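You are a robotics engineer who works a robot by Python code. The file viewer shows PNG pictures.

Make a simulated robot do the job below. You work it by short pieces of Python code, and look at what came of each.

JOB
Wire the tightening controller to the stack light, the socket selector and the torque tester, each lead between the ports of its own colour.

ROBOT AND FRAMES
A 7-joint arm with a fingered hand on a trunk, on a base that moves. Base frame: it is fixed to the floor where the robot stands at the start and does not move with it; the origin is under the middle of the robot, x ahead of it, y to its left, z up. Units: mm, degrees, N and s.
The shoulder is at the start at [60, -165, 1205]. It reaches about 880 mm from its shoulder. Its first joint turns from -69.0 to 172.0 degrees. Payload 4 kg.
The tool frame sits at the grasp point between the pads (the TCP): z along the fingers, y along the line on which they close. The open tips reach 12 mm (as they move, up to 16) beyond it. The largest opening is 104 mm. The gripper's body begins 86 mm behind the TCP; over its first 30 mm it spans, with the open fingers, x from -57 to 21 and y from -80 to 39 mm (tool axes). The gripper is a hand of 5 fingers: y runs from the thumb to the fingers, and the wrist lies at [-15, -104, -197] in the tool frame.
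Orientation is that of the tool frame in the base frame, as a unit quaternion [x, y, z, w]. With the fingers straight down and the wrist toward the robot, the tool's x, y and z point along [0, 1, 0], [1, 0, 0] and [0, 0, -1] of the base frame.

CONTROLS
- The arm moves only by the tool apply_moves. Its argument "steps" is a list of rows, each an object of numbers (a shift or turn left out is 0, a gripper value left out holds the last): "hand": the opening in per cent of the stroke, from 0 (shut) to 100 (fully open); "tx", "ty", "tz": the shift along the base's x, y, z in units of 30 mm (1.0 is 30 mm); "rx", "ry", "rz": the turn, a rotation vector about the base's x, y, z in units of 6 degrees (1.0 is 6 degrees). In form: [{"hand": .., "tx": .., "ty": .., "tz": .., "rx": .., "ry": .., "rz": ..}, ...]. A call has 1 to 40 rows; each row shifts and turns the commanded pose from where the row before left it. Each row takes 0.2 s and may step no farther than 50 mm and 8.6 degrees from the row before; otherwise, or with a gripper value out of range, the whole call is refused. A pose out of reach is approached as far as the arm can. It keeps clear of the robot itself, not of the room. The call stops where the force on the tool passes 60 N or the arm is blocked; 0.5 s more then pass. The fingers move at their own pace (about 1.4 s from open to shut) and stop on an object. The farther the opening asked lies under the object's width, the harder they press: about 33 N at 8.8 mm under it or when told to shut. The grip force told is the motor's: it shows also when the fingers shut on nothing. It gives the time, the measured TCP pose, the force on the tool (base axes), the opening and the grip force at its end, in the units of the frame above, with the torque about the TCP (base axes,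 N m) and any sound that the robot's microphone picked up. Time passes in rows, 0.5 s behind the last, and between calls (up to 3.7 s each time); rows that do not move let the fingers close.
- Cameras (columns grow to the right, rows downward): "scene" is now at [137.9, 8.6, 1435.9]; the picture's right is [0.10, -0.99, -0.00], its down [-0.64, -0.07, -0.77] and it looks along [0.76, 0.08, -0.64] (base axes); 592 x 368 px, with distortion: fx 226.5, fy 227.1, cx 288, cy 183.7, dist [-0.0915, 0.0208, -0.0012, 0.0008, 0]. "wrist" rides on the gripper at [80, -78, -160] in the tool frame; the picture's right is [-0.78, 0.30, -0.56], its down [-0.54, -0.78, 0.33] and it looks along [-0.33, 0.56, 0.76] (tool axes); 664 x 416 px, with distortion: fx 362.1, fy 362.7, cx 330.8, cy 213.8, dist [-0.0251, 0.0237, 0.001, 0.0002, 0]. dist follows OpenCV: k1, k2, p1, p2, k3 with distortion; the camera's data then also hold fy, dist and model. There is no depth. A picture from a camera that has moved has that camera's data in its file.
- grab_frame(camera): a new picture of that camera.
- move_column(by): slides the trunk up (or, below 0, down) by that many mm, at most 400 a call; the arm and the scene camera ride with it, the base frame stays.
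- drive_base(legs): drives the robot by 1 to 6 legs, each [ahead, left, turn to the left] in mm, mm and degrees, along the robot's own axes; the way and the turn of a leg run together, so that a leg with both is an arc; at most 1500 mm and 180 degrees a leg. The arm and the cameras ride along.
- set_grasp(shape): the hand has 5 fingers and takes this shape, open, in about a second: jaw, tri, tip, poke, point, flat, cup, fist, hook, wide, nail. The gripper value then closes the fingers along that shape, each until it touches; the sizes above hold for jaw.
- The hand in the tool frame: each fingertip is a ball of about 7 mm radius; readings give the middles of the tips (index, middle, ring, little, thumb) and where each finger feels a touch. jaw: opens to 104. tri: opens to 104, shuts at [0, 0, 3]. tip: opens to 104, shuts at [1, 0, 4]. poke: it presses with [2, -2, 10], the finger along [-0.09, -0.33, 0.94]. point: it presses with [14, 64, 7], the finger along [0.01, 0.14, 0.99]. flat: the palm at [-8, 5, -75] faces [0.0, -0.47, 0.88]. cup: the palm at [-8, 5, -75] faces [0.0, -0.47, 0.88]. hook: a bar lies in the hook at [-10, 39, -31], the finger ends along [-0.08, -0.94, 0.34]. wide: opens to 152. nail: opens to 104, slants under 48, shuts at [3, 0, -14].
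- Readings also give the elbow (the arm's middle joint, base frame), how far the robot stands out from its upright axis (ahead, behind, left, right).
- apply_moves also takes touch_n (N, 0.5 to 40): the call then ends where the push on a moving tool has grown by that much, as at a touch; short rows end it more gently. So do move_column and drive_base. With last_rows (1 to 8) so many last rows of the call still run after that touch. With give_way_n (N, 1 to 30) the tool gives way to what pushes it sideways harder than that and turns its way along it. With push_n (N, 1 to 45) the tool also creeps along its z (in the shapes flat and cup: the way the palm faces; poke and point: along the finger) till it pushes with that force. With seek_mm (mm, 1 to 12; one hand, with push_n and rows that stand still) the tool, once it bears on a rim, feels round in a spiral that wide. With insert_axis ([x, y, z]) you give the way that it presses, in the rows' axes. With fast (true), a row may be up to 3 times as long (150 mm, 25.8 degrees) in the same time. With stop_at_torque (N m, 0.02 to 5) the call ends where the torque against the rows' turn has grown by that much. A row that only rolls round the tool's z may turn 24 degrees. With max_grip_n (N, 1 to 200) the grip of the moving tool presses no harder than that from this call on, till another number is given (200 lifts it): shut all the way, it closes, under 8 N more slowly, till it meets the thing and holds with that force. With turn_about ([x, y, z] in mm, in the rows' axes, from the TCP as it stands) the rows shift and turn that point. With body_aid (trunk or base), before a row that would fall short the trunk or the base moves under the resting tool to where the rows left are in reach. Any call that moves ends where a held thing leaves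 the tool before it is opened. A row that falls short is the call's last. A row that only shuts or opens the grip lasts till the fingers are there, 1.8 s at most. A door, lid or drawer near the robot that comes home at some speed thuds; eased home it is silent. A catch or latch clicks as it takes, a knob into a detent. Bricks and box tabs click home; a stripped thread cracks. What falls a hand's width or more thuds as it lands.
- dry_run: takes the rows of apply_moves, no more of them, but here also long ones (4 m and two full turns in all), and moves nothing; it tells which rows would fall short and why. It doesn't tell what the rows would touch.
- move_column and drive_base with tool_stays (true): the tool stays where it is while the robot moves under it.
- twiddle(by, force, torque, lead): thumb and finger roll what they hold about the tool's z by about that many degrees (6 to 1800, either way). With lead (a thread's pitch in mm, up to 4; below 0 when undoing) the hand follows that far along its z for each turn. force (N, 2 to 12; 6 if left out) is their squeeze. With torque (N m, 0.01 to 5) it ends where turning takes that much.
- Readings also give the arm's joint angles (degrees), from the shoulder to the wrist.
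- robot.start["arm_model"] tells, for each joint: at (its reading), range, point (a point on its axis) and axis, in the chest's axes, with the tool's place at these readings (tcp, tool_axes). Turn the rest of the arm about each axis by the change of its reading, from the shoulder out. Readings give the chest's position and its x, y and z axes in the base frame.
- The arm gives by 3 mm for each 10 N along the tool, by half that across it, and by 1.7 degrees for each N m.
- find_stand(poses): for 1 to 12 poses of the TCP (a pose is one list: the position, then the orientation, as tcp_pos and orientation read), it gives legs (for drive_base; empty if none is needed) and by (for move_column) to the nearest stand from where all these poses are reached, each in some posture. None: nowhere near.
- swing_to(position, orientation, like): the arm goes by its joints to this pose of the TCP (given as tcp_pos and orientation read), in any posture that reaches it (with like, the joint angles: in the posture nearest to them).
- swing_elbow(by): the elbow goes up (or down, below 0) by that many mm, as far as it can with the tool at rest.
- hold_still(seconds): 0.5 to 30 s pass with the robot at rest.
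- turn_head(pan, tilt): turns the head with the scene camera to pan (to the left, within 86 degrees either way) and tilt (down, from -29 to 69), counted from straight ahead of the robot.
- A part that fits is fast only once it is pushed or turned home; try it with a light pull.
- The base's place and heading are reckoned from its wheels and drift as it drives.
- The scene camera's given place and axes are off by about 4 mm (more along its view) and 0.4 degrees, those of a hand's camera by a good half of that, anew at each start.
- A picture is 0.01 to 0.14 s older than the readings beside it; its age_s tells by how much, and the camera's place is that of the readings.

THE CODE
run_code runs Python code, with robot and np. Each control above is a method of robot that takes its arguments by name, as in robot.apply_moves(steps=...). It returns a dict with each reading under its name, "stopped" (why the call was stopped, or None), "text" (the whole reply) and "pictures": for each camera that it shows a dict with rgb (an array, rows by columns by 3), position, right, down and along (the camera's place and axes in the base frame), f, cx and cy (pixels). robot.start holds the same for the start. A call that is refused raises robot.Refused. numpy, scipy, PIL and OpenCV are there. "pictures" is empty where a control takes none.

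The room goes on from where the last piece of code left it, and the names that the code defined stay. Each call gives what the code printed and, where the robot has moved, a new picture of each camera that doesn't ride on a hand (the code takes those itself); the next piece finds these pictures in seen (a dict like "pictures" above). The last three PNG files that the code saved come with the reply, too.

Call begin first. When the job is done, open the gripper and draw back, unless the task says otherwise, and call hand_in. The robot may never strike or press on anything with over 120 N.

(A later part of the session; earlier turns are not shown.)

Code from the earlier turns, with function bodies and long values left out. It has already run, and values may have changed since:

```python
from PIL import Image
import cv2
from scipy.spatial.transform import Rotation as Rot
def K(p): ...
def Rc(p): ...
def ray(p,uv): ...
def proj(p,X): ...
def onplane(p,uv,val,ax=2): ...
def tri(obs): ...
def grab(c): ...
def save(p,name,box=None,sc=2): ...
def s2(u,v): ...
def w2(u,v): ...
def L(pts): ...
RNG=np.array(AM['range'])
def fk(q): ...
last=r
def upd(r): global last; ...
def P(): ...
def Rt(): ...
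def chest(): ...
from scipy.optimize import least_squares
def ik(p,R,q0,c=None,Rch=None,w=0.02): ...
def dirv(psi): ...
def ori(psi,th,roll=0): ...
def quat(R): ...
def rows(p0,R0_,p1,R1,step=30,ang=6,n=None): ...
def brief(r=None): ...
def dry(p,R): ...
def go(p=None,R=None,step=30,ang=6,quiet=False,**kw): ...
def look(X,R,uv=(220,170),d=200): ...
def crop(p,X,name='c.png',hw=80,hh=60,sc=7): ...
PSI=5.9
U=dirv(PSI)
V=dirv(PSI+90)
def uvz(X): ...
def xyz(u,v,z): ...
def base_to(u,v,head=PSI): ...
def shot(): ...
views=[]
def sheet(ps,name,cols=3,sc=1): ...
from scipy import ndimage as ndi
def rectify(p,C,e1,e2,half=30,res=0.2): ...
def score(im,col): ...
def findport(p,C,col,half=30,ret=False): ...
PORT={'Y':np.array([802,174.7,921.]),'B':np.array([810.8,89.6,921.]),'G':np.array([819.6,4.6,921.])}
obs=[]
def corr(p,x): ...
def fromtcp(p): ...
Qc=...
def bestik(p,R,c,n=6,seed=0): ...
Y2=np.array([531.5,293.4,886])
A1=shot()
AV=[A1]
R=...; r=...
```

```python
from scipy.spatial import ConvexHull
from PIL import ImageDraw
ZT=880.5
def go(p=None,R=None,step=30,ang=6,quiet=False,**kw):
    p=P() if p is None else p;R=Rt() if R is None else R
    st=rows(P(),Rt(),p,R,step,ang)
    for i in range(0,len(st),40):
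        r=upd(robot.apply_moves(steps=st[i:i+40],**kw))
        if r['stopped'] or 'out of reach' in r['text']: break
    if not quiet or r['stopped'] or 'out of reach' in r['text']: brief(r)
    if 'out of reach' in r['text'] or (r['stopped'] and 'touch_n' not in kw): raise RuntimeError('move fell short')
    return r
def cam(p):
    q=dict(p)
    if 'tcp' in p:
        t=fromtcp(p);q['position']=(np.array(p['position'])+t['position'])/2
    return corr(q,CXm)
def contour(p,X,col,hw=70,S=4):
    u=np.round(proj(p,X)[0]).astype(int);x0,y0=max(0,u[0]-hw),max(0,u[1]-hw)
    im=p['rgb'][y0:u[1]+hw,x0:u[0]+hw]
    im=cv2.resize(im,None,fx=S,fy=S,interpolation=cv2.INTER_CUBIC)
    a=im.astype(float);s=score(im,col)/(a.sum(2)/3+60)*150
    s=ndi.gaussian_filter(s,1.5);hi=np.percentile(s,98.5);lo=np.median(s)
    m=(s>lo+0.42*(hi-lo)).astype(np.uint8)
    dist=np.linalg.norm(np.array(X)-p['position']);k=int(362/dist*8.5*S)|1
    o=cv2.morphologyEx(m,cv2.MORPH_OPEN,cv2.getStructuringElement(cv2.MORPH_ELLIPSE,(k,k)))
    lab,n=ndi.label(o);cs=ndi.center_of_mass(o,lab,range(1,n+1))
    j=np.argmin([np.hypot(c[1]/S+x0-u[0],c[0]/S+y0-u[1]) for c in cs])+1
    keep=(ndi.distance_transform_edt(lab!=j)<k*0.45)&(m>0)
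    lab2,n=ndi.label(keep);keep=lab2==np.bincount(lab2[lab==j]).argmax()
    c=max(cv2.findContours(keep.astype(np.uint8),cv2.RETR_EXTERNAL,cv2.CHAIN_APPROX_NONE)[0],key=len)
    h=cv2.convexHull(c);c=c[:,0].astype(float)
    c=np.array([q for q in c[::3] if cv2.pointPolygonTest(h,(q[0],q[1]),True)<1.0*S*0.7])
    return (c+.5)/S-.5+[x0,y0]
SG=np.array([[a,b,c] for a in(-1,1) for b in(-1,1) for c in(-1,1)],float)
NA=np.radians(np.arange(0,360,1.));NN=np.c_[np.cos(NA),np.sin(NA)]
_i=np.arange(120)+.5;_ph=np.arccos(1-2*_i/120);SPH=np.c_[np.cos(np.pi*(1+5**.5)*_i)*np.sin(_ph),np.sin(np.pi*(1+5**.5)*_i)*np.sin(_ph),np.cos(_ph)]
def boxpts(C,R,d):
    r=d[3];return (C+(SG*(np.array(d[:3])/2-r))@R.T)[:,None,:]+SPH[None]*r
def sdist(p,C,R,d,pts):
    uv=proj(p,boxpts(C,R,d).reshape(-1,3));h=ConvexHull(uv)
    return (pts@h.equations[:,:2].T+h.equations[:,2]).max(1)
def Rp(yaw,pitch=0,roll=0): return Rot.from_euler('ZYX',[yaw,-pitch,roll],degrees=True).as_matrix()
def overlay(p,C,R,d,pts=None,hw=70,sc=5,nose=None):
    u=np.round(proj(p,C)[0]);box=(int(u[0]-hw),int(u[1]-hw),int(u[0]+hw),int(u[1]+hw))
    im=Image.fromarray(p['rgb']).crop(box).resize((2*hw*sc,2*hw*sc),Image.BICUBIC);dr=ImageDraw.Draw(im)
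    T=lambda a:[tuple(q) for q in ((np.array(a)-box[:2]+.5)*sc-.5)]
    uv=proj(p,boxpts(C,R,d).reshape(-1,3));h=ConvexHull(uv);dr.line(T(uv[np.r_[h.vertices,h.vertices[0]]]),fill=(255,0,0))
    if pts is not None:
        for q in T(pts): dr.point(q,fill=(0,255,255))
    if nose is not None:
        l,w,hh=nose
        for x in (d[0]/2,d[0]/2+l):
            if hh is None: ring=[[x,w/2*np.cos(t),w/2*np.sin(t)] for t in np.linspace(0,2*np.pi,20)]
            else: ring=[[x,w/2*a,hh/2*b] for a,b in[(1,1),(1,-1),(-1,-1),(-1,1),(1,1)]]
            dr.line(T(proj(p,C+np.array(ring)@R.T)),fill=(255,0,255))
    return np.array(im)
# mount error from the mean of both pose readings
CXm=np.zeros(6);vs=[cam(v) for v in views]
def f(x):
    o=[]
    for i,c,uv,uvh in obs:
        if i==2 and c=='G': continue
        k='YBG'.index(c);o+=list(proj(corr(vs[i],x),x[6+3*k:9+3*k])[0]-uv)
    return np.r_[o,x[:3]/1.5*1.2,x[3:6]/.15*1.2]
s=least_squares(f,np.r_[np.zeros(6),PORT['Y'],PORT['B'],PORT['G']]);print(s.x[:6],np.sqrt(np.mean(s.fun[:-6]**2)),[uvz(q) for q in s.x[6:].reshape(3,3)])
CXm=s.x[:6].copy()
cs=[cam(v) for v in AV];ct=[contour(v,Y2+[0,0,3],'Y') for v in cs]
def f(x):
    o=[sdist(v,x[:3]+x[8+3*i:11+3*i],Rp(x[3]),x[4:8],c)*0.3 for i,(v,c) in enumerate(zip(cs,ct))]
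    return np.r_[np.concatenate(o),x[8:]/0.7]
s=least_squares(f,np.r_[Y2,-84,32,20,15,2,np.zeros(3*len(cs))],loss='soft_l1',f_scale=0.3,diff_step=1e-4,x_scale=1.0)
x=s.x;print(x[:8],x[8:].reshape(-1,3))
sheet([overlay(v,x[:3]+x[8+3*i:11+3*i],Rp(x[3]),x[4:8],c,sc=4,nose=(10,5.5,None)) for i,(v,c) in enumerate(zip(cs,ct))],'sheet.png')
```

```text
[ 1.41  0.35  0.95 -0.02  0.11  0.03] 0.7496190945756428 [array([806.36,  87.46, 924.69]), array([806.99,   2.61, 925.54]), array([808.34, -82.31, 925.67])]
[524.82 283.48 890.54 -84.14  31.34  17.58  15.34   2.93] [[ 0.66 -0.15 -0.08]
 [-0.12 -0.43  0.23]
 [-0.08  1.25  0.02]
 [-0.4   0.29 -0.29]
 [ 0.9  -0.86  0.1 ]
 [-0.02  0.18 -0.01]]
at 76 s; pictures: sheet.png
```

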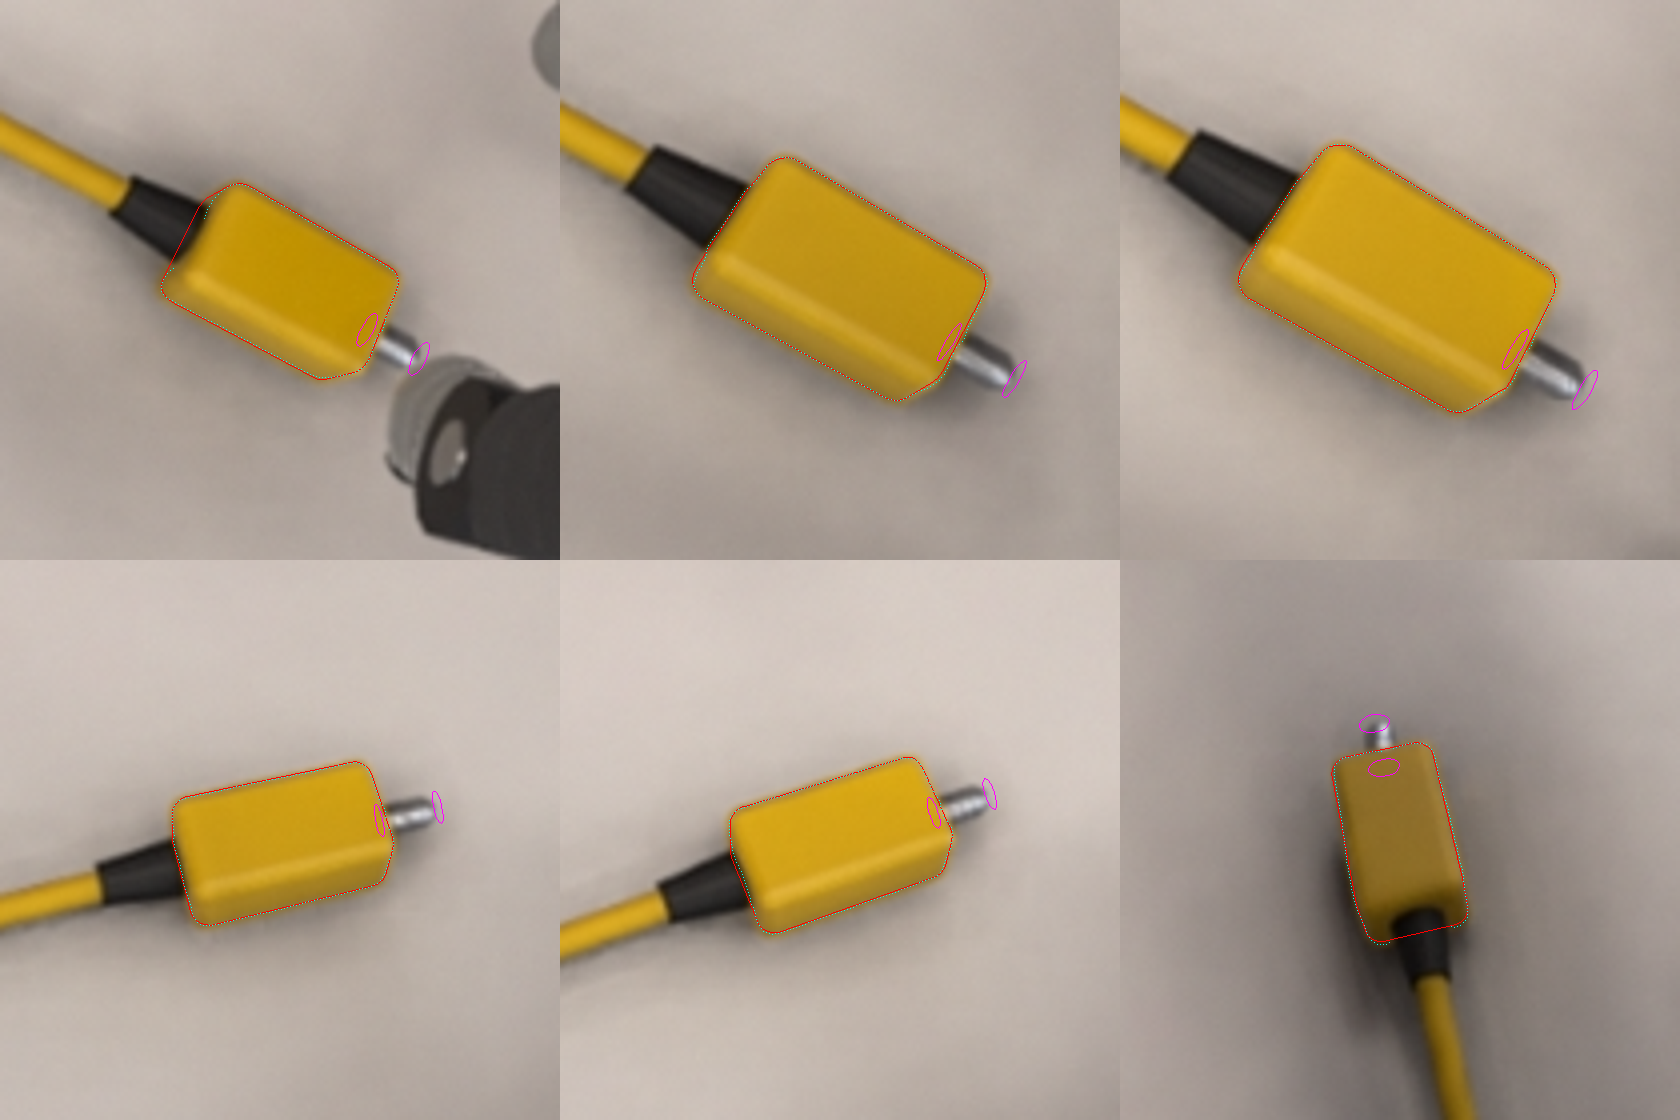

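```python
DIM={'Y':np.array([31.4,17.6,15.4,2.9])};NOSE={'Y':(9.5,5.5,None)};ZP=889.8
def locate(X,col,yaw,ps=None,show=True,z=None):
    ps=ps or [shot()];cs=[cam(p) for p in ps];z=ZP if z is None else z
    X=np.array(X,float);X[2]=z
    for it in range(2):
        ct=[contour(v,X,col) for v in cs]
        if it==0: X=onplane(cs[0],ct[0].mean(0),z)
        f=lambda x:np.concatenate([sdist(v,np.r_[x[:2],z],Rp(x[2]),DIM[col],c) for v,c in zip(cs,ct)])
        s=min([least_squares(f,np.r_[X[:2],yaw+dy],loss='soft_l1',f_scale=0.7,x_scale=1.0) for dy in ((-25,0,25) if it==0 else (0,))],key=lambda s:s.cost)
        X=np.r_[s.x[:2],z];yaw=s.x[2]
    print('plug',X,uvz(X),'yaw %.1f'%yaw,'med res %.2f'%np.median(abs(s.fun)))
    if show: sheet([overlay(v,X,Rp(yaw),DIM[col],c,nose=NOSE[col]) for v,c in zip(cs,ct)],'fit.png',len(cs))
    return X,yaw
Y2=x[:3].copy()
go(P()+[0,0,40]);r=upd(robot.move_column(by=100));brief()
go(xyz(600,260,1020),ori(30,20));go(xyz(680,230,980),ori(96,0))
Y1,yaw1=locate([767,307,890],'Y',-84,ps=[AV[0]])
print(dry(Y1+[0,0,3],ori(96,0)))
print(dry(xyz(700,330,900),ori(150,0)))
```

```text
tcp [477.7, 347.5, 975.4] psi -30.0 th 29.7 roll -0.1 F [-0.6, 0.5, -0.8] w 40.8 g 0.1 q [99.7, 16.4, -115.0, 110.6, -85.4, 112.2, 47.8] el [448.9, 201.5, 1270.6] stop None
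tcp [479.5, 347.3, 1074.9] psi -30.0 th 29.6 roll -0.2 F [0.5, -0.7, 1.1] w 40.8 g 0.0 q [100.5, 16.2, -115.4, 110.8, -84.8, 111.8, 47.8] el [453.3, 202.4, 1372.9] stop None
tcp [569.0, 318.7, 1021.8] psi 30.0 th 20.4 roll -0.1 F [-0.3, -0.7, -0.7] w 40.8 g 0.0 q [103.1, 33.5, -128.8, 119.5, -129.0, 85.4, -12.1] el [419.7, 103.0, 1375.0] stop None
tcp [653.0, 298.1, 978.8] psi 95.9 th 0.1 roll 0.2 F [-0.1, 1.3, 0.0] w 40.8 g 0.0 q [94.8, 45.0, -122.8, 99.7, -134.6, 45.6, -99.1] el [388.8, 44.1, 1337.5] stop None
plug [764.14 307.06 889.8 ] [791.66 226.89 889.8 ] yaw -84.5 med res 0.20
every row is in reach
fingertips at the last pose, as now bent (base frame): [[791.0, 310.0, 888.0], [761.0, 298.0, 939.0], [759.0, 282.0, 947.0], [759.0, 271.0, 954.0], [734.0, 304.0, 889.0]]
would fall short: row 6, 7 (row 6: joint 7 at its end (1 is at the shoulder); short by 8.0 mm and 3.0 degrees; another posture of the arm reaches the last pose; with body_aid the robot looks for a place from which the rows are in reach)
fingertips at the last pose, as now bent (base frame): [[675.0, 425.0, 895.0], [667.0, 393.0, 946.0], [679.0, 382.0, 954.0], [688.0, 376.0, 961.0], [647.0, 375.0, 896.0]]
at 85 s; pictures: scene, fit.png
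```

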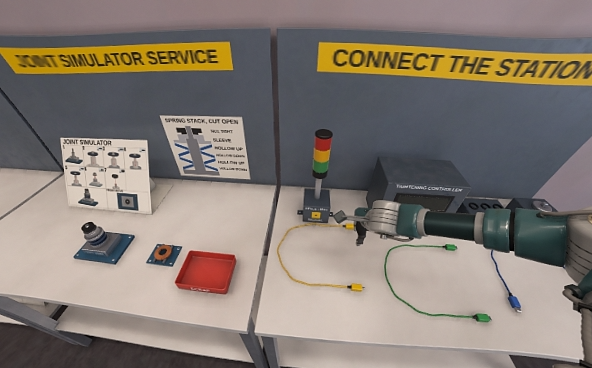

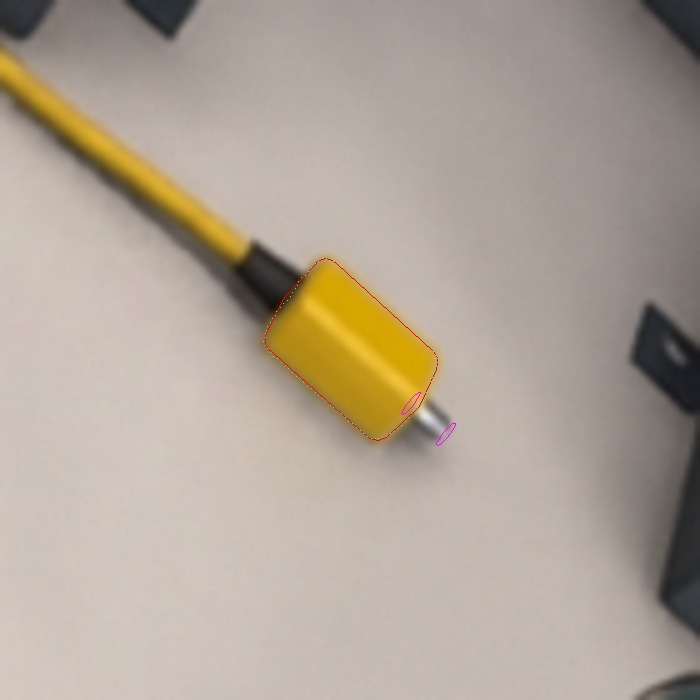

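```python
def hand(h,**kw):
    r=upd(robot.apply_moves(steps=[{'hand':h}],**kw));return r
def rel(d,step=30,**kw): 
    d=np.array(d,float);n=int(max(1,np.ceil(np.linalg.norm(d)/step)))
    return upd(robot.apply_moves(steps=[dict(tx=d[0]/n/30,ty=d[1]/n/30,tz=d[2]/n/30)]*n,**kw))
TIP=np.array([0,-0.4,3.5])
def Pm(p=None):
    # mean of the TCP reading and the one implied by the picture's camera place
    p=p or shot();return (p['tcp']+np.array(p['position'])-p['R']@np.array([80,-78,-160.]))/2
go(Y1+[0,0,70]-20*U,ori(96,0));go(Y1+[0,0,35],ori(96,0))
p=shot();save(p,'w.png',sc=1.5)
Y1,yaw1=locate(Y1,'Y',yaw1,ps=[p]);print(Pm(p))
```

```text
tcp [742.9, 304.7, 959.8] psi 95.8 th 0.0 roll 0.2 F [0.5, 0.5, 0.4] w 40.8 g 0.0 q [90.6, 34.0, -121.9, 75.3, -120.5, 36.1, -113.4] el [424.1, 99.5, 1317.9] stop None
tcp [764.7, 306.9, 924.2] psi 96.2 th 0.2 roll -0.2 F [0.6, -0.4, 0.1] w 40.8 g 0.1 q [85.4, 29.5, -121.6, 64.9, -117.4, 31.1, -118.0] el [431.2, 125.4, 1292.1] stop None
plug [764.16 307.15 889.8 ] [791.68 226.97 889.8 ] yaw -83.9 med res 0.11
[764.78 306.46 924.11]
at 87 s; pictures: scene, w.png, fit.png
```

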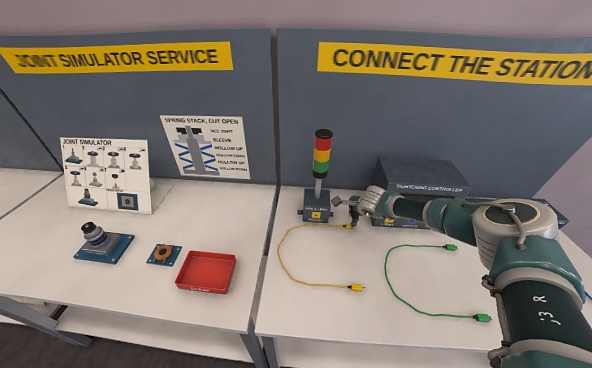

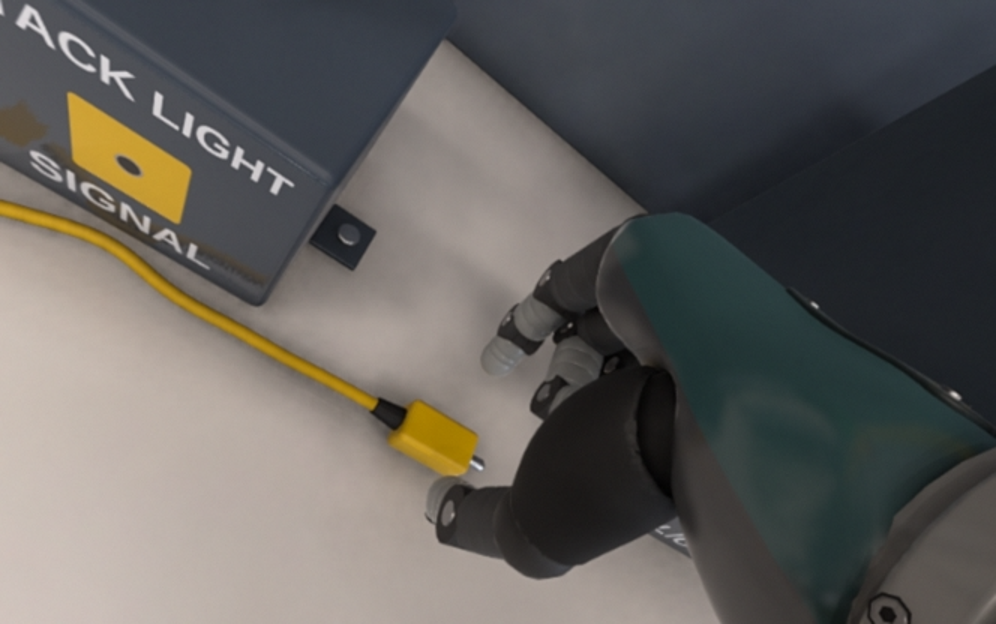

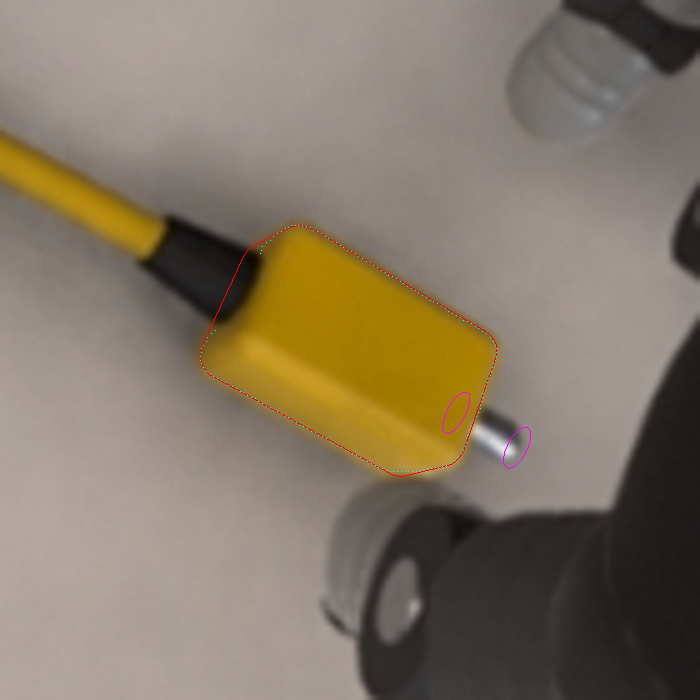

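```python
def down_touch(maxd=12,n=1.5):
    r=upd(robot.apply_moves(steps=[{'tz':-1/30}]*int(maxd),touch_n=n));return r
rel([-0.5,0.5,-26],touch_n=4);brief()
down_touch(10);brief()
rel([0,0,1.5])
p0=shot()
r=hand(0,max_grip_n=18);r=upd(robot.hold_still(seconds=0.5));brief();print(r['fingertips'])
p=shot();sheet([p0['rgb'][180:400,200:440],p['rgb'][180:400,200:440]],'c.png',2,3)
```

```text
tcp [763.3, 307.5, 898.6] psi 96.2 th 0.2 roll -0.2 F [-0.5, 0.0, 0.0] w 40.8 g 0.0 q [82.1, 27.9, -121.5, 61.6, -119.3, 29.2, -116.7] el [433.6, 134.9, 1273.3] stop None
tcp [764.4, 309.1, 891.7] psi 96.2 th 0.2 roll -0.2 F [0.4, -1.1, 0.1] w 41.2 g 0.1 q [81.4, 27.4, -121.4, 60.6, -119.3, 28.6, -116.8] el [434.1, 137.4, 1272.3] stop stopped in row 9: the force on the tool changed by as much as was asked; the commanded pose now lies on the row's line, as far along as the tool got
   > touch: [[3.4, 30.4, 12.3], -, -, -, -]
   > stopped in row 9: the force on the tool changed by as much as was asked; the commanded pose now lies on the row's line, as far along as the tool got
tcp [764.7, 309.0, 893.6] psi 96.2 th 0.2 roll -0.2 F [-0.5, 0.27, -0.2] w 11.1 g 18.3 q [81.5, 27.5, -121.4, 60.8, -119.3, 28.7, -116.9] el [435.4, 137.4, 1270.5] stop None
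   > touch: [[1.1, 8.2, 4.1], -, -, -, [-0.1, -10.4, 3.0]]
[[1.5, 12.1, 4.2], [-7.4, -3.1, -56.3], [-25.3, -5.8, -64.3], [-35.7, -6.9, -69.4], [0.2, -15.9, 3.3]]
at 94 s; pictures: scene, c.png
```

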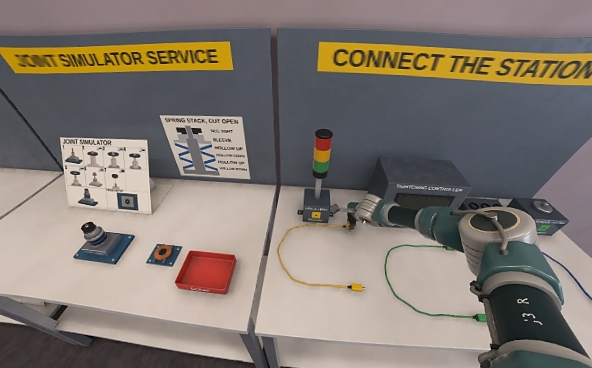

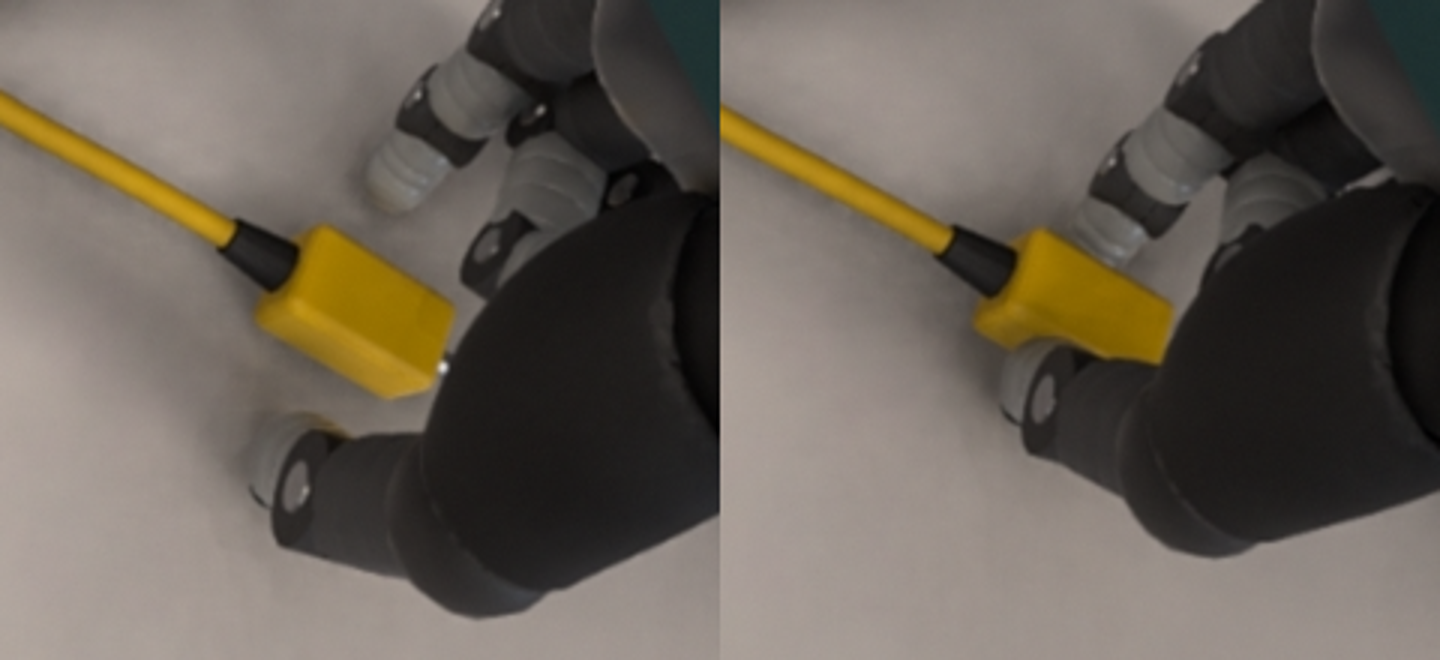

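```python
rel([0,0,20],step=5);brief();p0=shot()
go(xyz(730,250,915),ori(105,0),step=12,ang=3)
print(dry(xyz(715,320,894),ori(146,0)))
go(xyz(715,320,912),ori(144,0),step=12,ang=4)
p=shot();sheet([p0['rgb'],p['rgb']],'c.png',2,1.2)
```

```text
tcp [761.9, 307.0, 913.8] psi 96.2 th 0.2 roll -0.2 F [0.1, 0.1, -0.5] w 11.1 g 17.5 q [83.9, 29.0, -121.2, 63.9, -118.8, 30.6, -117.1] el [432.1, 128.8, 1281.5] stop None
   > touch: [[0.7, 7.7, 3.4], -, -, -, [-0.3, -10.1, 3.2]]
tcp [700.4, 323.8, 915.0] psi 105.1 th -0.1 roll 0.2 F [0.0, -0.2, -0.4] w 11.0 g 17.8 q [85.7, 35.7, -121.4, 80.6, -130.3, 31.9, -112.2] el [418.2, 91.1, 1292.8] stop None
   > touch: [[0.9, 7.7, 4.0], -, -, -, [0.2, -10.0, 2.0]]
would fall short: row 5, 6 (row 5: joint 7 at its end (1 is at the shoulder); short by 9.0 mm and 5.0 degrees; another posture of the arm reaches the last pose; with body_aid the robot looks for a place from which the rows are in reach)
fingertips at the last pose, as now bent (base frame): [[686.0, 403.0, 890.0], [686.0, 386.0, 952.0], [699.0, 375.0, 960.0], [707.0, 367.0, 964.0], [672.0, 380.0, 891.0]]
tcp [684.7, 378.5, 913.7] psi 135.3 th -0.2 roll -0.3 F [0.5, -0.3, -0.4] w 11.0 g 17.7 q [87.2, 31.4, -125.5, 75.6, -89.6, 16.5, -170.8] el [430.2, 113.3, 1298.8] stop None
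   > touch: [[0.8, 7.9, 4.2], -, -, -, [0.4, -10.2, 3.1]]
   > out of reach, approached as far as the arm can: row 9 (row 9: joint 7 at its end (1 is at the shoulder); short by 7.0 mm and 4.0 degrees)
Traceback (most recent call last):
  File "code21", line 5, in <module>
    go(xyz(715,320,912),ori(144,0),step=12,ang=4)
    ~~^^^^^^^^^^^^^^^^^^^^^^^^^^^^^^^^^^^^^^^^^^^
  File "code17", line 12, in go
    if 'out of reach' in r['text'] or (r['stopped'] and 'touch_n' not in kw): raise RuntimeError('move fell short')
                                                                              ^^^^^^^^^^^^^^^^^^^^^^^^^^^^^^^^^^^^^
RuntimeError: move fell short
at 100 s; pictures: scene
```

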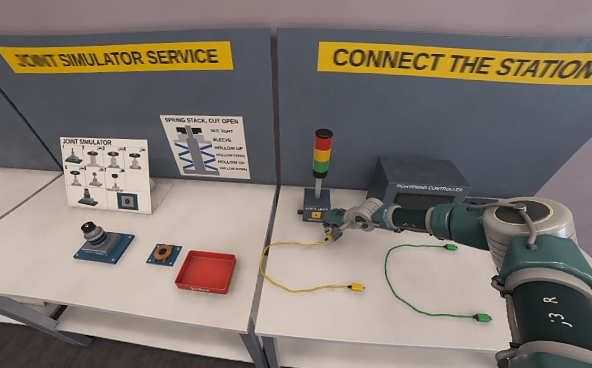

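```python
def putdown():
    z=P()[2]
    if z>900: rel([0,0,899-z],step=6,touch_n=3)
    down_touch(10,1.5);brief()
    rel([0,0,0.5]);hand(40);rel([0,0,35],step=12)
go(xyz(680,305,910),ori(133,0),step=12,ang=3)
putdown()
p=shot();save(p,'w.png',sc=1.5)
Y1,yaw1=locate(P(),'Y',-47,ps=[p])
for v in (400,550,650):
    c=xyz(80,v,1305)
    q,e,pts=ik(Y1,ori(yaw1,40),[85,20,-115,100,-100,100,50],c=c,Rch=Rp(PSI));print(v,q.round(),round(e,1),uvz(pts[3]),uvz(pts[5]))
```

```text
tcp [646.9, 371.4, 909.4] psi 132.8 th 0.3 roll -0.2 F [-0.5, 0.0, 0.2] w 11.0 g 18.4 q [87.2, 36.5, -124.4, 86.3, -115.1, 19.2, -145.3] el [419.4, 86.3, 1298.4] stop None
   > touch: [[0.7, 8.9, 4.4], -, -, -, [0.2, -10.4, 3.0]]
tcp [645.9, 373.9, 893.5] psi 133.0 th 0.3 roll -0.1 F [0.7, 0.0, 0.9] w 10.9 g 18.6 q [84.8, 35.6, -123.9, 84.2, -116.7, 18.2, -144.7] el [416.1, 91.8, 1285.9] stop stopped in row 9: the force on the tool changed by as much as was asked; the commanded pose now lies on the row's line, as far along as the tool got
   > touch: [[0.4, 8.9, 5.2], -, -, -, [1.5, -9.5, 3.3]]
   > stopped in row 9: the force on the tool changed by as much as was asked; the commanded pose now lies on the row's line, as far along as the tool got
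plug [645.3  369.26 889.8 ] [679.84 300.97 889.8 ] yaw -82.6 med res 0.10
400 [  69.  -14. -108.    7.  -99.  108.   32.] 45.6 [ 439.44  334.47 1180.88] [ 722.95  428.01 1063.97]
550 [  68.   -2. -115.    7.  -97.  105.   21.] 26.5 [ 451.02  413.76 1173.35] [ 745.43  440.87 1049.3 ]
650 [  68.    6. -116.    7.  -98.  101.   14.] 25.7 [ 451.24  464.5  1172.41] [ 745.87  445.25 1047.44]
at 108 s; pictures: scene, w.png, fit.png
```

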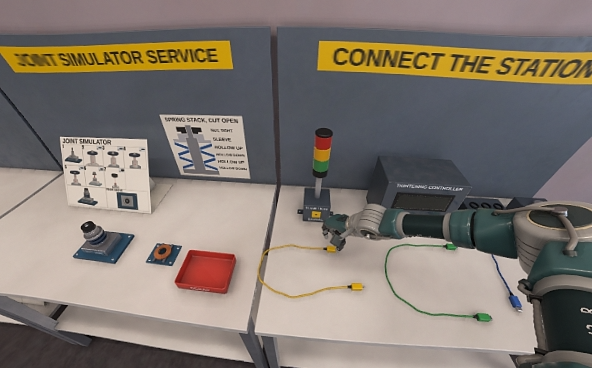

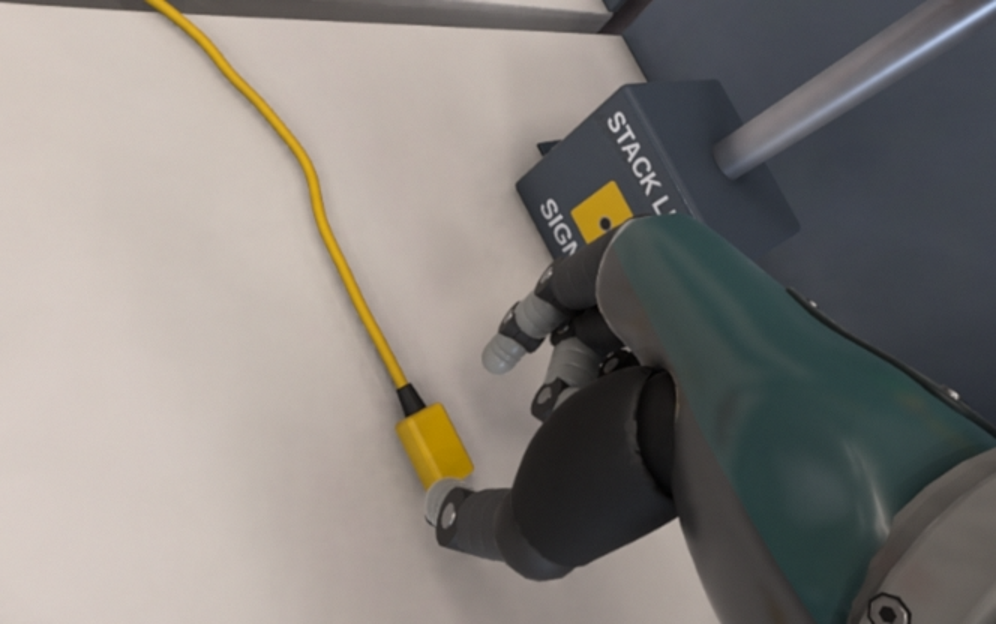

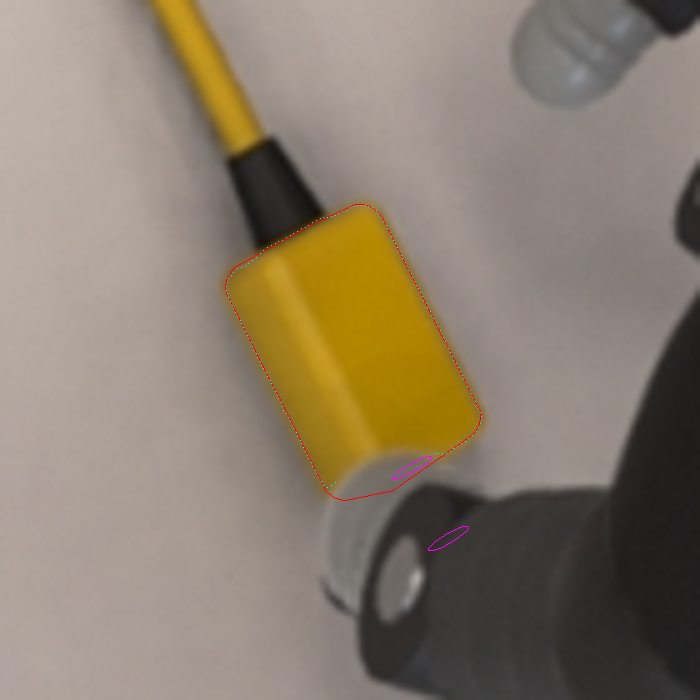

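```python
go(P()+[0,0,60]);go(xyz(600,260,980),ori(96,0))
p=shot();save(p,'w.png',sc=1.5)
for bu,bv,dz in [(110,450,100),(110,500,100),(110,560,100),(110,500,170),(110,560,170),(80,500,100)]:
    c=xyz(bu,bv,1205+dz)
    for X,R in [(Y2,ori(-84,38)),(PORT['Y']-25*U,ori(6,38))]:
        q,e,pts=ik(X,R,[75,30,-115,80,-100,100,50],c=c,Rch=Rp(PSI),w=0.005);print(bu,bv,dz,q.round(),round(e,1),uvz(pts[3]).round(),uvz(pts[5]).round())
print(robot.find_stand(poses=[list(Y2)+quat(ori(-84,38)),list(PORT['Y']-25*U)+quat(ori(6,38))])['text'])
```

```text
tcp [647.8, 373.0, 987.7] psi 132.8 th 0.4 roll 0.0 F [-0.2, 0.7, 0.1] w 43.4 g 0.0 q [97.2, 39.5, -124.3, 93.1, -104.7, 25.0, -151.3] el [405.9, 69.7, 1347.5] stop None
tcp [568.0, 320.2, 980.7] psi 96.0 th -0.6 roll -0.2 F [0.4, 0.1, -0.2] w 43.4 g 0.1 q [88.4, 50.7, -115.1, 117.5, -145.0, 60.5, -91.7] el [370.5, 21.9, 1309.2] stop None
110 450 100 [  73.   24. -111.   71.  -87.  109.   63.] 0.0 [ 469.  162. 1205.] [ 655.  361. 1037.]
110 450 100 [  91.   38. -138.   76. -139.   58.   -2.] 0.0 [ 445.   87. 1295.] [ 649.  189. 1070.]
110 500 100 [  74.   30. -112.   72.  -89.  108.   59.] 0.0 [ 458.  181. 1213.] [ 655.  361. 1037.]
110 500 100 [  91.   42. -139.   73. -140.   53.   -5.] 0.0 [ 431.  119. 1294.] [ 649.  189. 1070.]
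110 560 100 [  75.   36. -114.   72.  -92.  106.   53.] 0.0 [ 442.  210. 1222.] [ 655.  361. 1037.]
110 560 100 [  90.   45. -140.   67. -139.   45.   -9.] 0.0 [ 417.  163. 1290.] [ 649.  189. 1070.]
110 500 170 [  66.   24. -113.   59.  -93.  102.   54.] 0.0 [ 456.  213. 1239.] [ 655.  361. 1037.]
110 500 170 [  81.   35. -141.   62. -141.   47.    1.] 0.0 [ 447.  149. 1316.] [ 649.  189. 1070.]
110 560 170 [  67.   30. -115.   59.  -95.  100.   48.] 0.0 [ 444.  243. 1247.] [ 655.  361. 1037.]
110 560 170 [  79.   38. -142.   54. -140.   39.   -2.] 0.0 [ 435.  195. 1309.] [ 649.  189. 1070.]
80 500 100 [  73.   26. -112.   63.  -90.  109.   53.] 0.0 [ 437.  202. 1209.] [ 655.  361. 1037.]
80 500 100 [  89.   38. -138.   64. -135.   50.  -10.] 0.0 [ 415.  138. 1283.] [ 649.  189. 1070.]
legs: [[75.0, 75.0, 0.0]]
by: 0.0
at 111 s; pictures: scene, w.png
```

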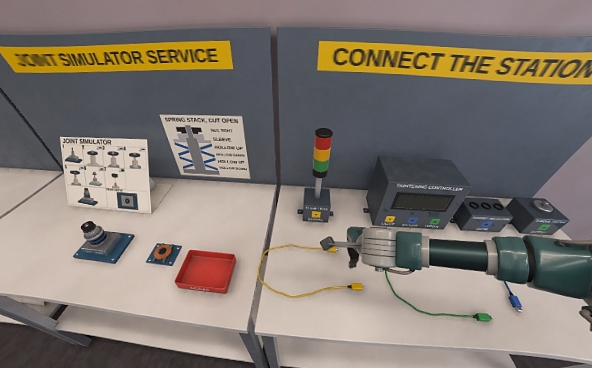

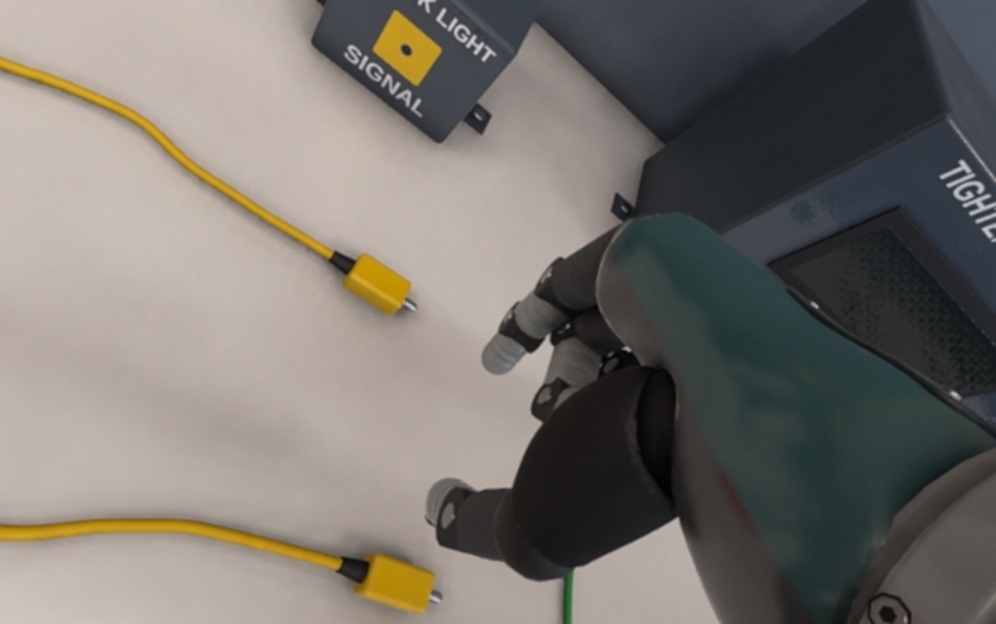

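```python
TH=38
go(xyz(560,150,1000),ori(60,15))
base_to(105,500)
print(last['chest position']);r=upd(robot.move_column(by=1350-last['chest position'][2]));brief()
go(np.r_[Y2[:2],990],ori(0,30))
print(dry(Y2+[0,0,50],ori(-84,TH)))
go(Y2+[0,0,60],ori(-84,TH))
p=shot();save(p,'w.png',sc=1.5)
Y2,yaw2=locate(Y2,'Y',-84,ps=[p])
```

```text
tcp [542.3, 205.6, 999.9] psi 59.9 th 15.1 roll 0.0 F [-0.3, 0.2, 0.6] w 43.4 g 0.0 q [84.8, 71.8, -111.4, 127.0, -150.4, 65.9, -63.9] el [271.2, -56.3, 1300.4] stop None
base [59.1, 505.2, 5.9] [110.72 496.45   0.  ] None
[61.3, 500.5, 1321.4]
tcp [562.9, 308.3, 1028.1] psi 60.1 th 15.1 roll 0.2 F [0.0, 0.1, -0.6] w 43.4 g 0.1 q [84.6, 71.9, -110.9, 127.2, -150.2, 66.2, -64.1] el [292.2, 42.1, 1327.9] stop None
tcp [523.0, 283.9, 989.7] psi -0.1 th 30.0 roll -0.1 F [0.3, 1.0, 0.2] w 43.4 g 0.2 q [69.2, 56.1, -106.3, 125.7, -150.3, 107.0, 3.5] el [354.1, 96.1, 1268.4] stop None
every row is in reach
fingertips at the last pose, as now bent (base frame): [[498.0, 279.0, 938.0], [526.0, 321.0, 973.0], [527.0, 339.0, 969.0], [527.0, 351.0, 967.0], [555.0, 285.0, 938.0]]
tcp [525.1, 284.6, 951.0] psi -84.1 th 37.9 roll 0.2 F [1.0, -0.1, 0.4] w 43.4 g 0.1 q [77.7, 30.9, -115.3, 76.8, -85.8, 107.2, 61.6] el [441.8, 222.9, 1275.3] stop None
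plug [525.13 279.79 889.8 ] [551.11 224.33 889.8 ] yaw -78.1 med res 1.13
at 122 s; pictures: scene, w.png, fit.png
```

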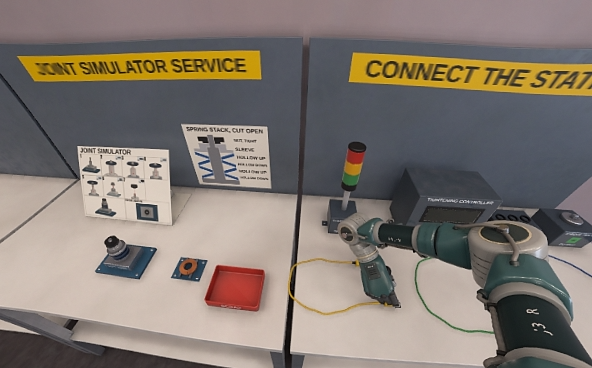

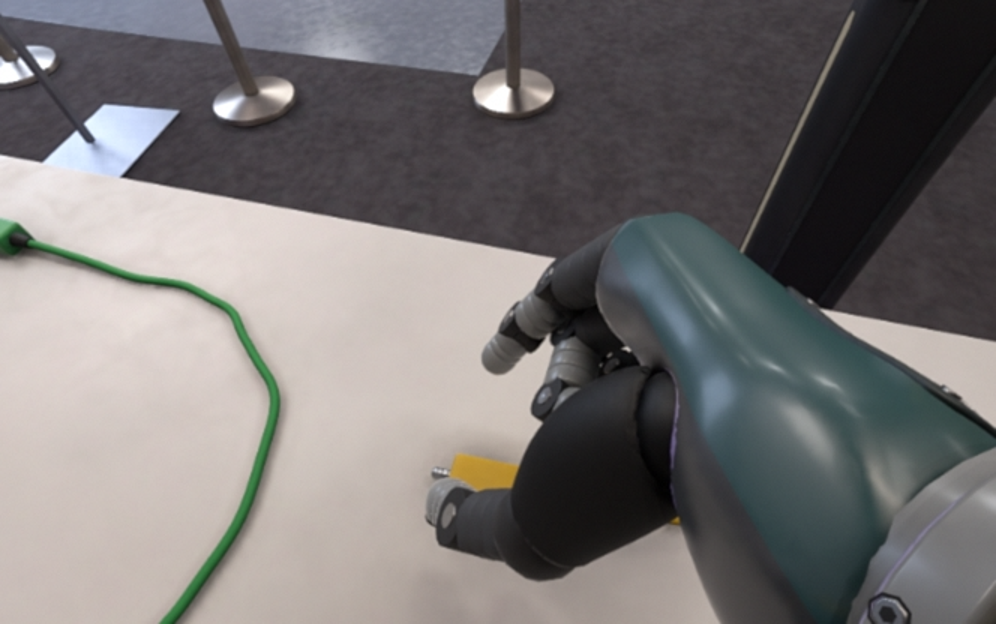

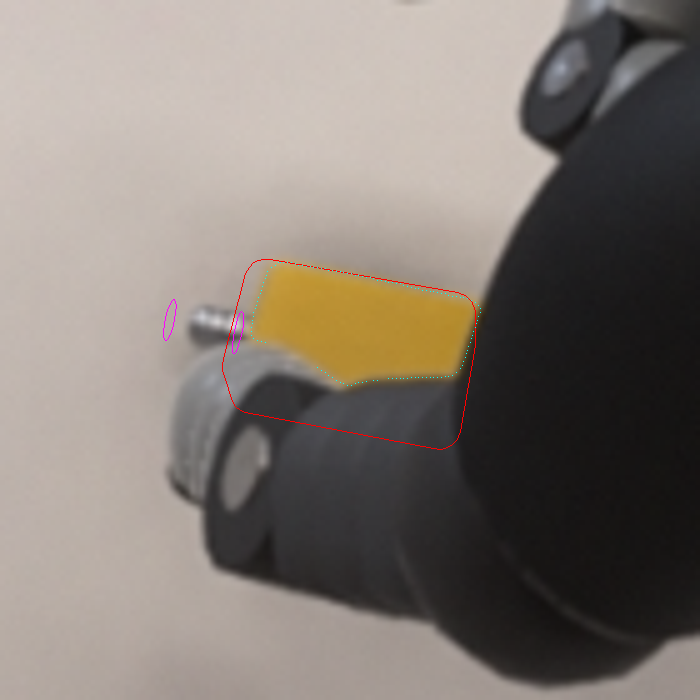

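```python
def rob(d,s=0.5):
    # points inside the outline may be hidden edges: bounded cost; outside: full cost
    return np.where(d>0,np.sqrt(2*s*s*(np.sqrt(1+(d/s)**2)-1)),-s*np.sqrt(np.log1p((d/s)**2/(1+(d/(4*s))**2))))
def locate(X,col,yaw,ps=None,show=True,z=None):
    ps=ps or [shot()];cs=[cam(p) for p in ps];z=ZP if z is None else z
    X=np.array(X,float);X[2]=z
    for it in range(2):
        ct=[contour(v,X,col) for v in cs]
        if it==0: X=onplane(cs[0],ct[0].mean(0),z)
        f=lambda x:rob(np.concatenate([sdist(v,np.r_[x[:2],z],Rp(x[2]),DIM[col],c) for v,c in zip(cs,ct)]))
        s=min([least_squares(f,np.r_[X[:2],yaw+dy],x_scale=1.0) for dy in ((-25,0,25) if it==0 else (0,))],key=lambda s:s.cost)
        X=np.r_[s.x[:2],z];yaw=s.x[2]
    print('plug',X,uvz(X),'yaw %.1f'%yaw,'med res %.2f'%np.median(abs(s.fun)))
    if show: sheet([overlay(v,X,Rp(yaw),DIM[col],c,nose=NOSE[col]) for v,c in zip(cs,ct)],'fit.png',len(cs))
    return X,yaw
a=dirv(-84)
go(Y2-25*a+[0,0,26],ori(-84,TH),step=15)
p=shot();save(p,'w.png',sc=1.5)
Y2,yaw2=locate(Y2,'Y',-84,ps=[p]);print(Pm(p))
```

```text
tcp [522.4, 303.7, 916.6] psi -84.1 th 38.4 roll -0.4 F [-0.8, -0.5, 0.1] w 43.4 g 0.0 q [73.3, 25.7, -115.5, 70.2, -86.5, 105.4, 61.2] el [448.5, 248.9, 1248.4] stop None
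plug [526.05 282.09 889.8 ] [552.26 226.52 889.8 ] yaw -81.4 med res 0.59
[522.4  303.14 915.67]
at 123 s; pictures: scene, w.png, fit.png
```

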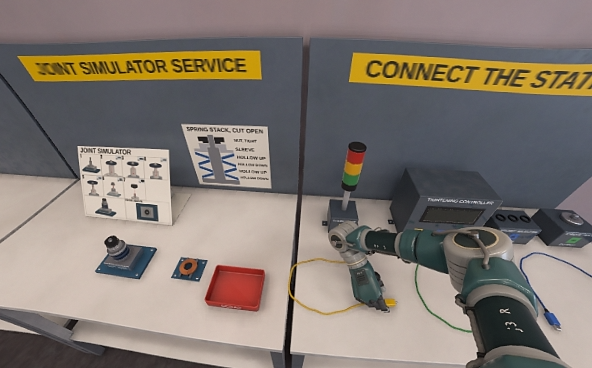

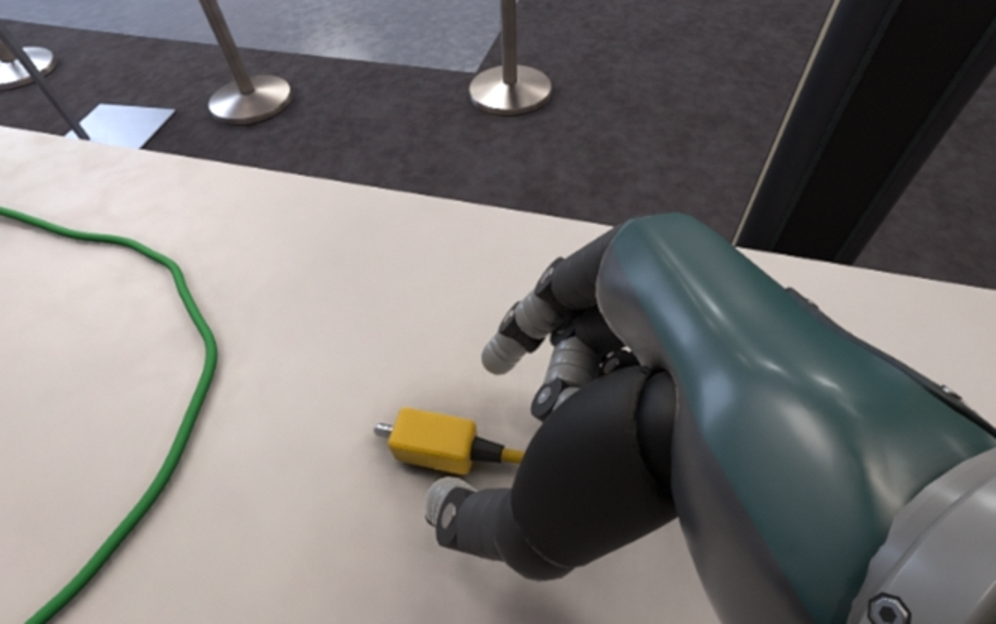

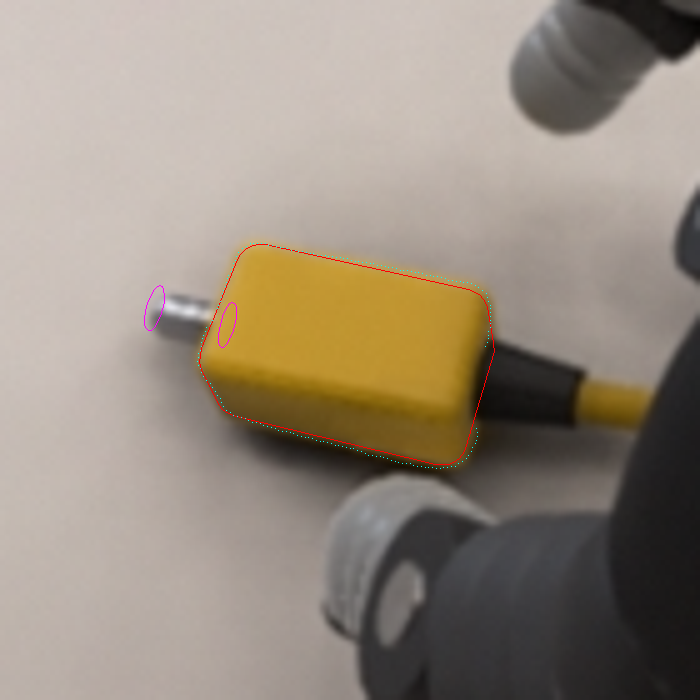

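```python
def grip(C,yaw,th=None,back=1.0,N=28,lift=1.5,psi=None):
    th=TH if th is None else th
    a=dirv(yaw);R=ori(yaw if psi is None else psi,th)
    T=C-back*a-R@TIP
    go(np.r_[T[:2],max(P()[2]-10,914)],R,step=12,ang=3,quiet=True)
    pm=Pm();rel(np.r_[T[:2]-pm[:2],899-pm[2]],step=5,touch_n=3)
    if last['stopped']: brief();raise RuntimeError('touch too early')
    down_touch(12);brief()
    rel([0,0,lift]);p0=shot()
    hand(0,max_grip_n=N);upd(robot.hold_still(seconds=0.5));brief();print(last['fingertips'])
    p1=shot();sheet([p0['rgb'][190:390,220:420],p1['rgb'][190:390,220:420]],'c.png',2,3.5);return p0,p1
G0,G1=grip(Y2,-83)
```

```text
tcp [525.0, 285.3, 892.9] psi -82.8 th 37.9 roll 0.3 F [-0.6, 0.6, 0.4] w 43.1 g 0.1 q [71.5, 26.4, -116.5, 68.0, -89.1, 102.3, 57.9] el [442.2, 243.0, 1242.6] stop stopped in row 8: the force on the tool changed by as much as was asked; the commanded pose now lies on the row's line, as far along as the tool got
   > stopped in row 8: the force on the tool changed by as much as was asked; the commanded pose now lies on the row's line, as far along as the tool got
tcp [526.1, 285.0, 893.5] psi -82.8 th 37.9 roll 0.3 F [-0.68, -0.19, -0.14] w 12.1 g 28.5 q [71.6, 26.6, -116.5, 68.2, -89.1, 102.4, 57.9] el [441.1, 243.2, 1242.8] stop None
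   > touch: [[0.4, 10.2, 2.5], -, -, -, [0.8, -8.4, 2.8]]
[[0.6, 13.6, 3.7], [-8.3, -4.2, -55.5], [-24.7, -5.2, -63.5], [-36.4, -6.6, -69.1], [0.0, -11.5, 1.6]]
at 130 s; pictures: scene, c.png
```

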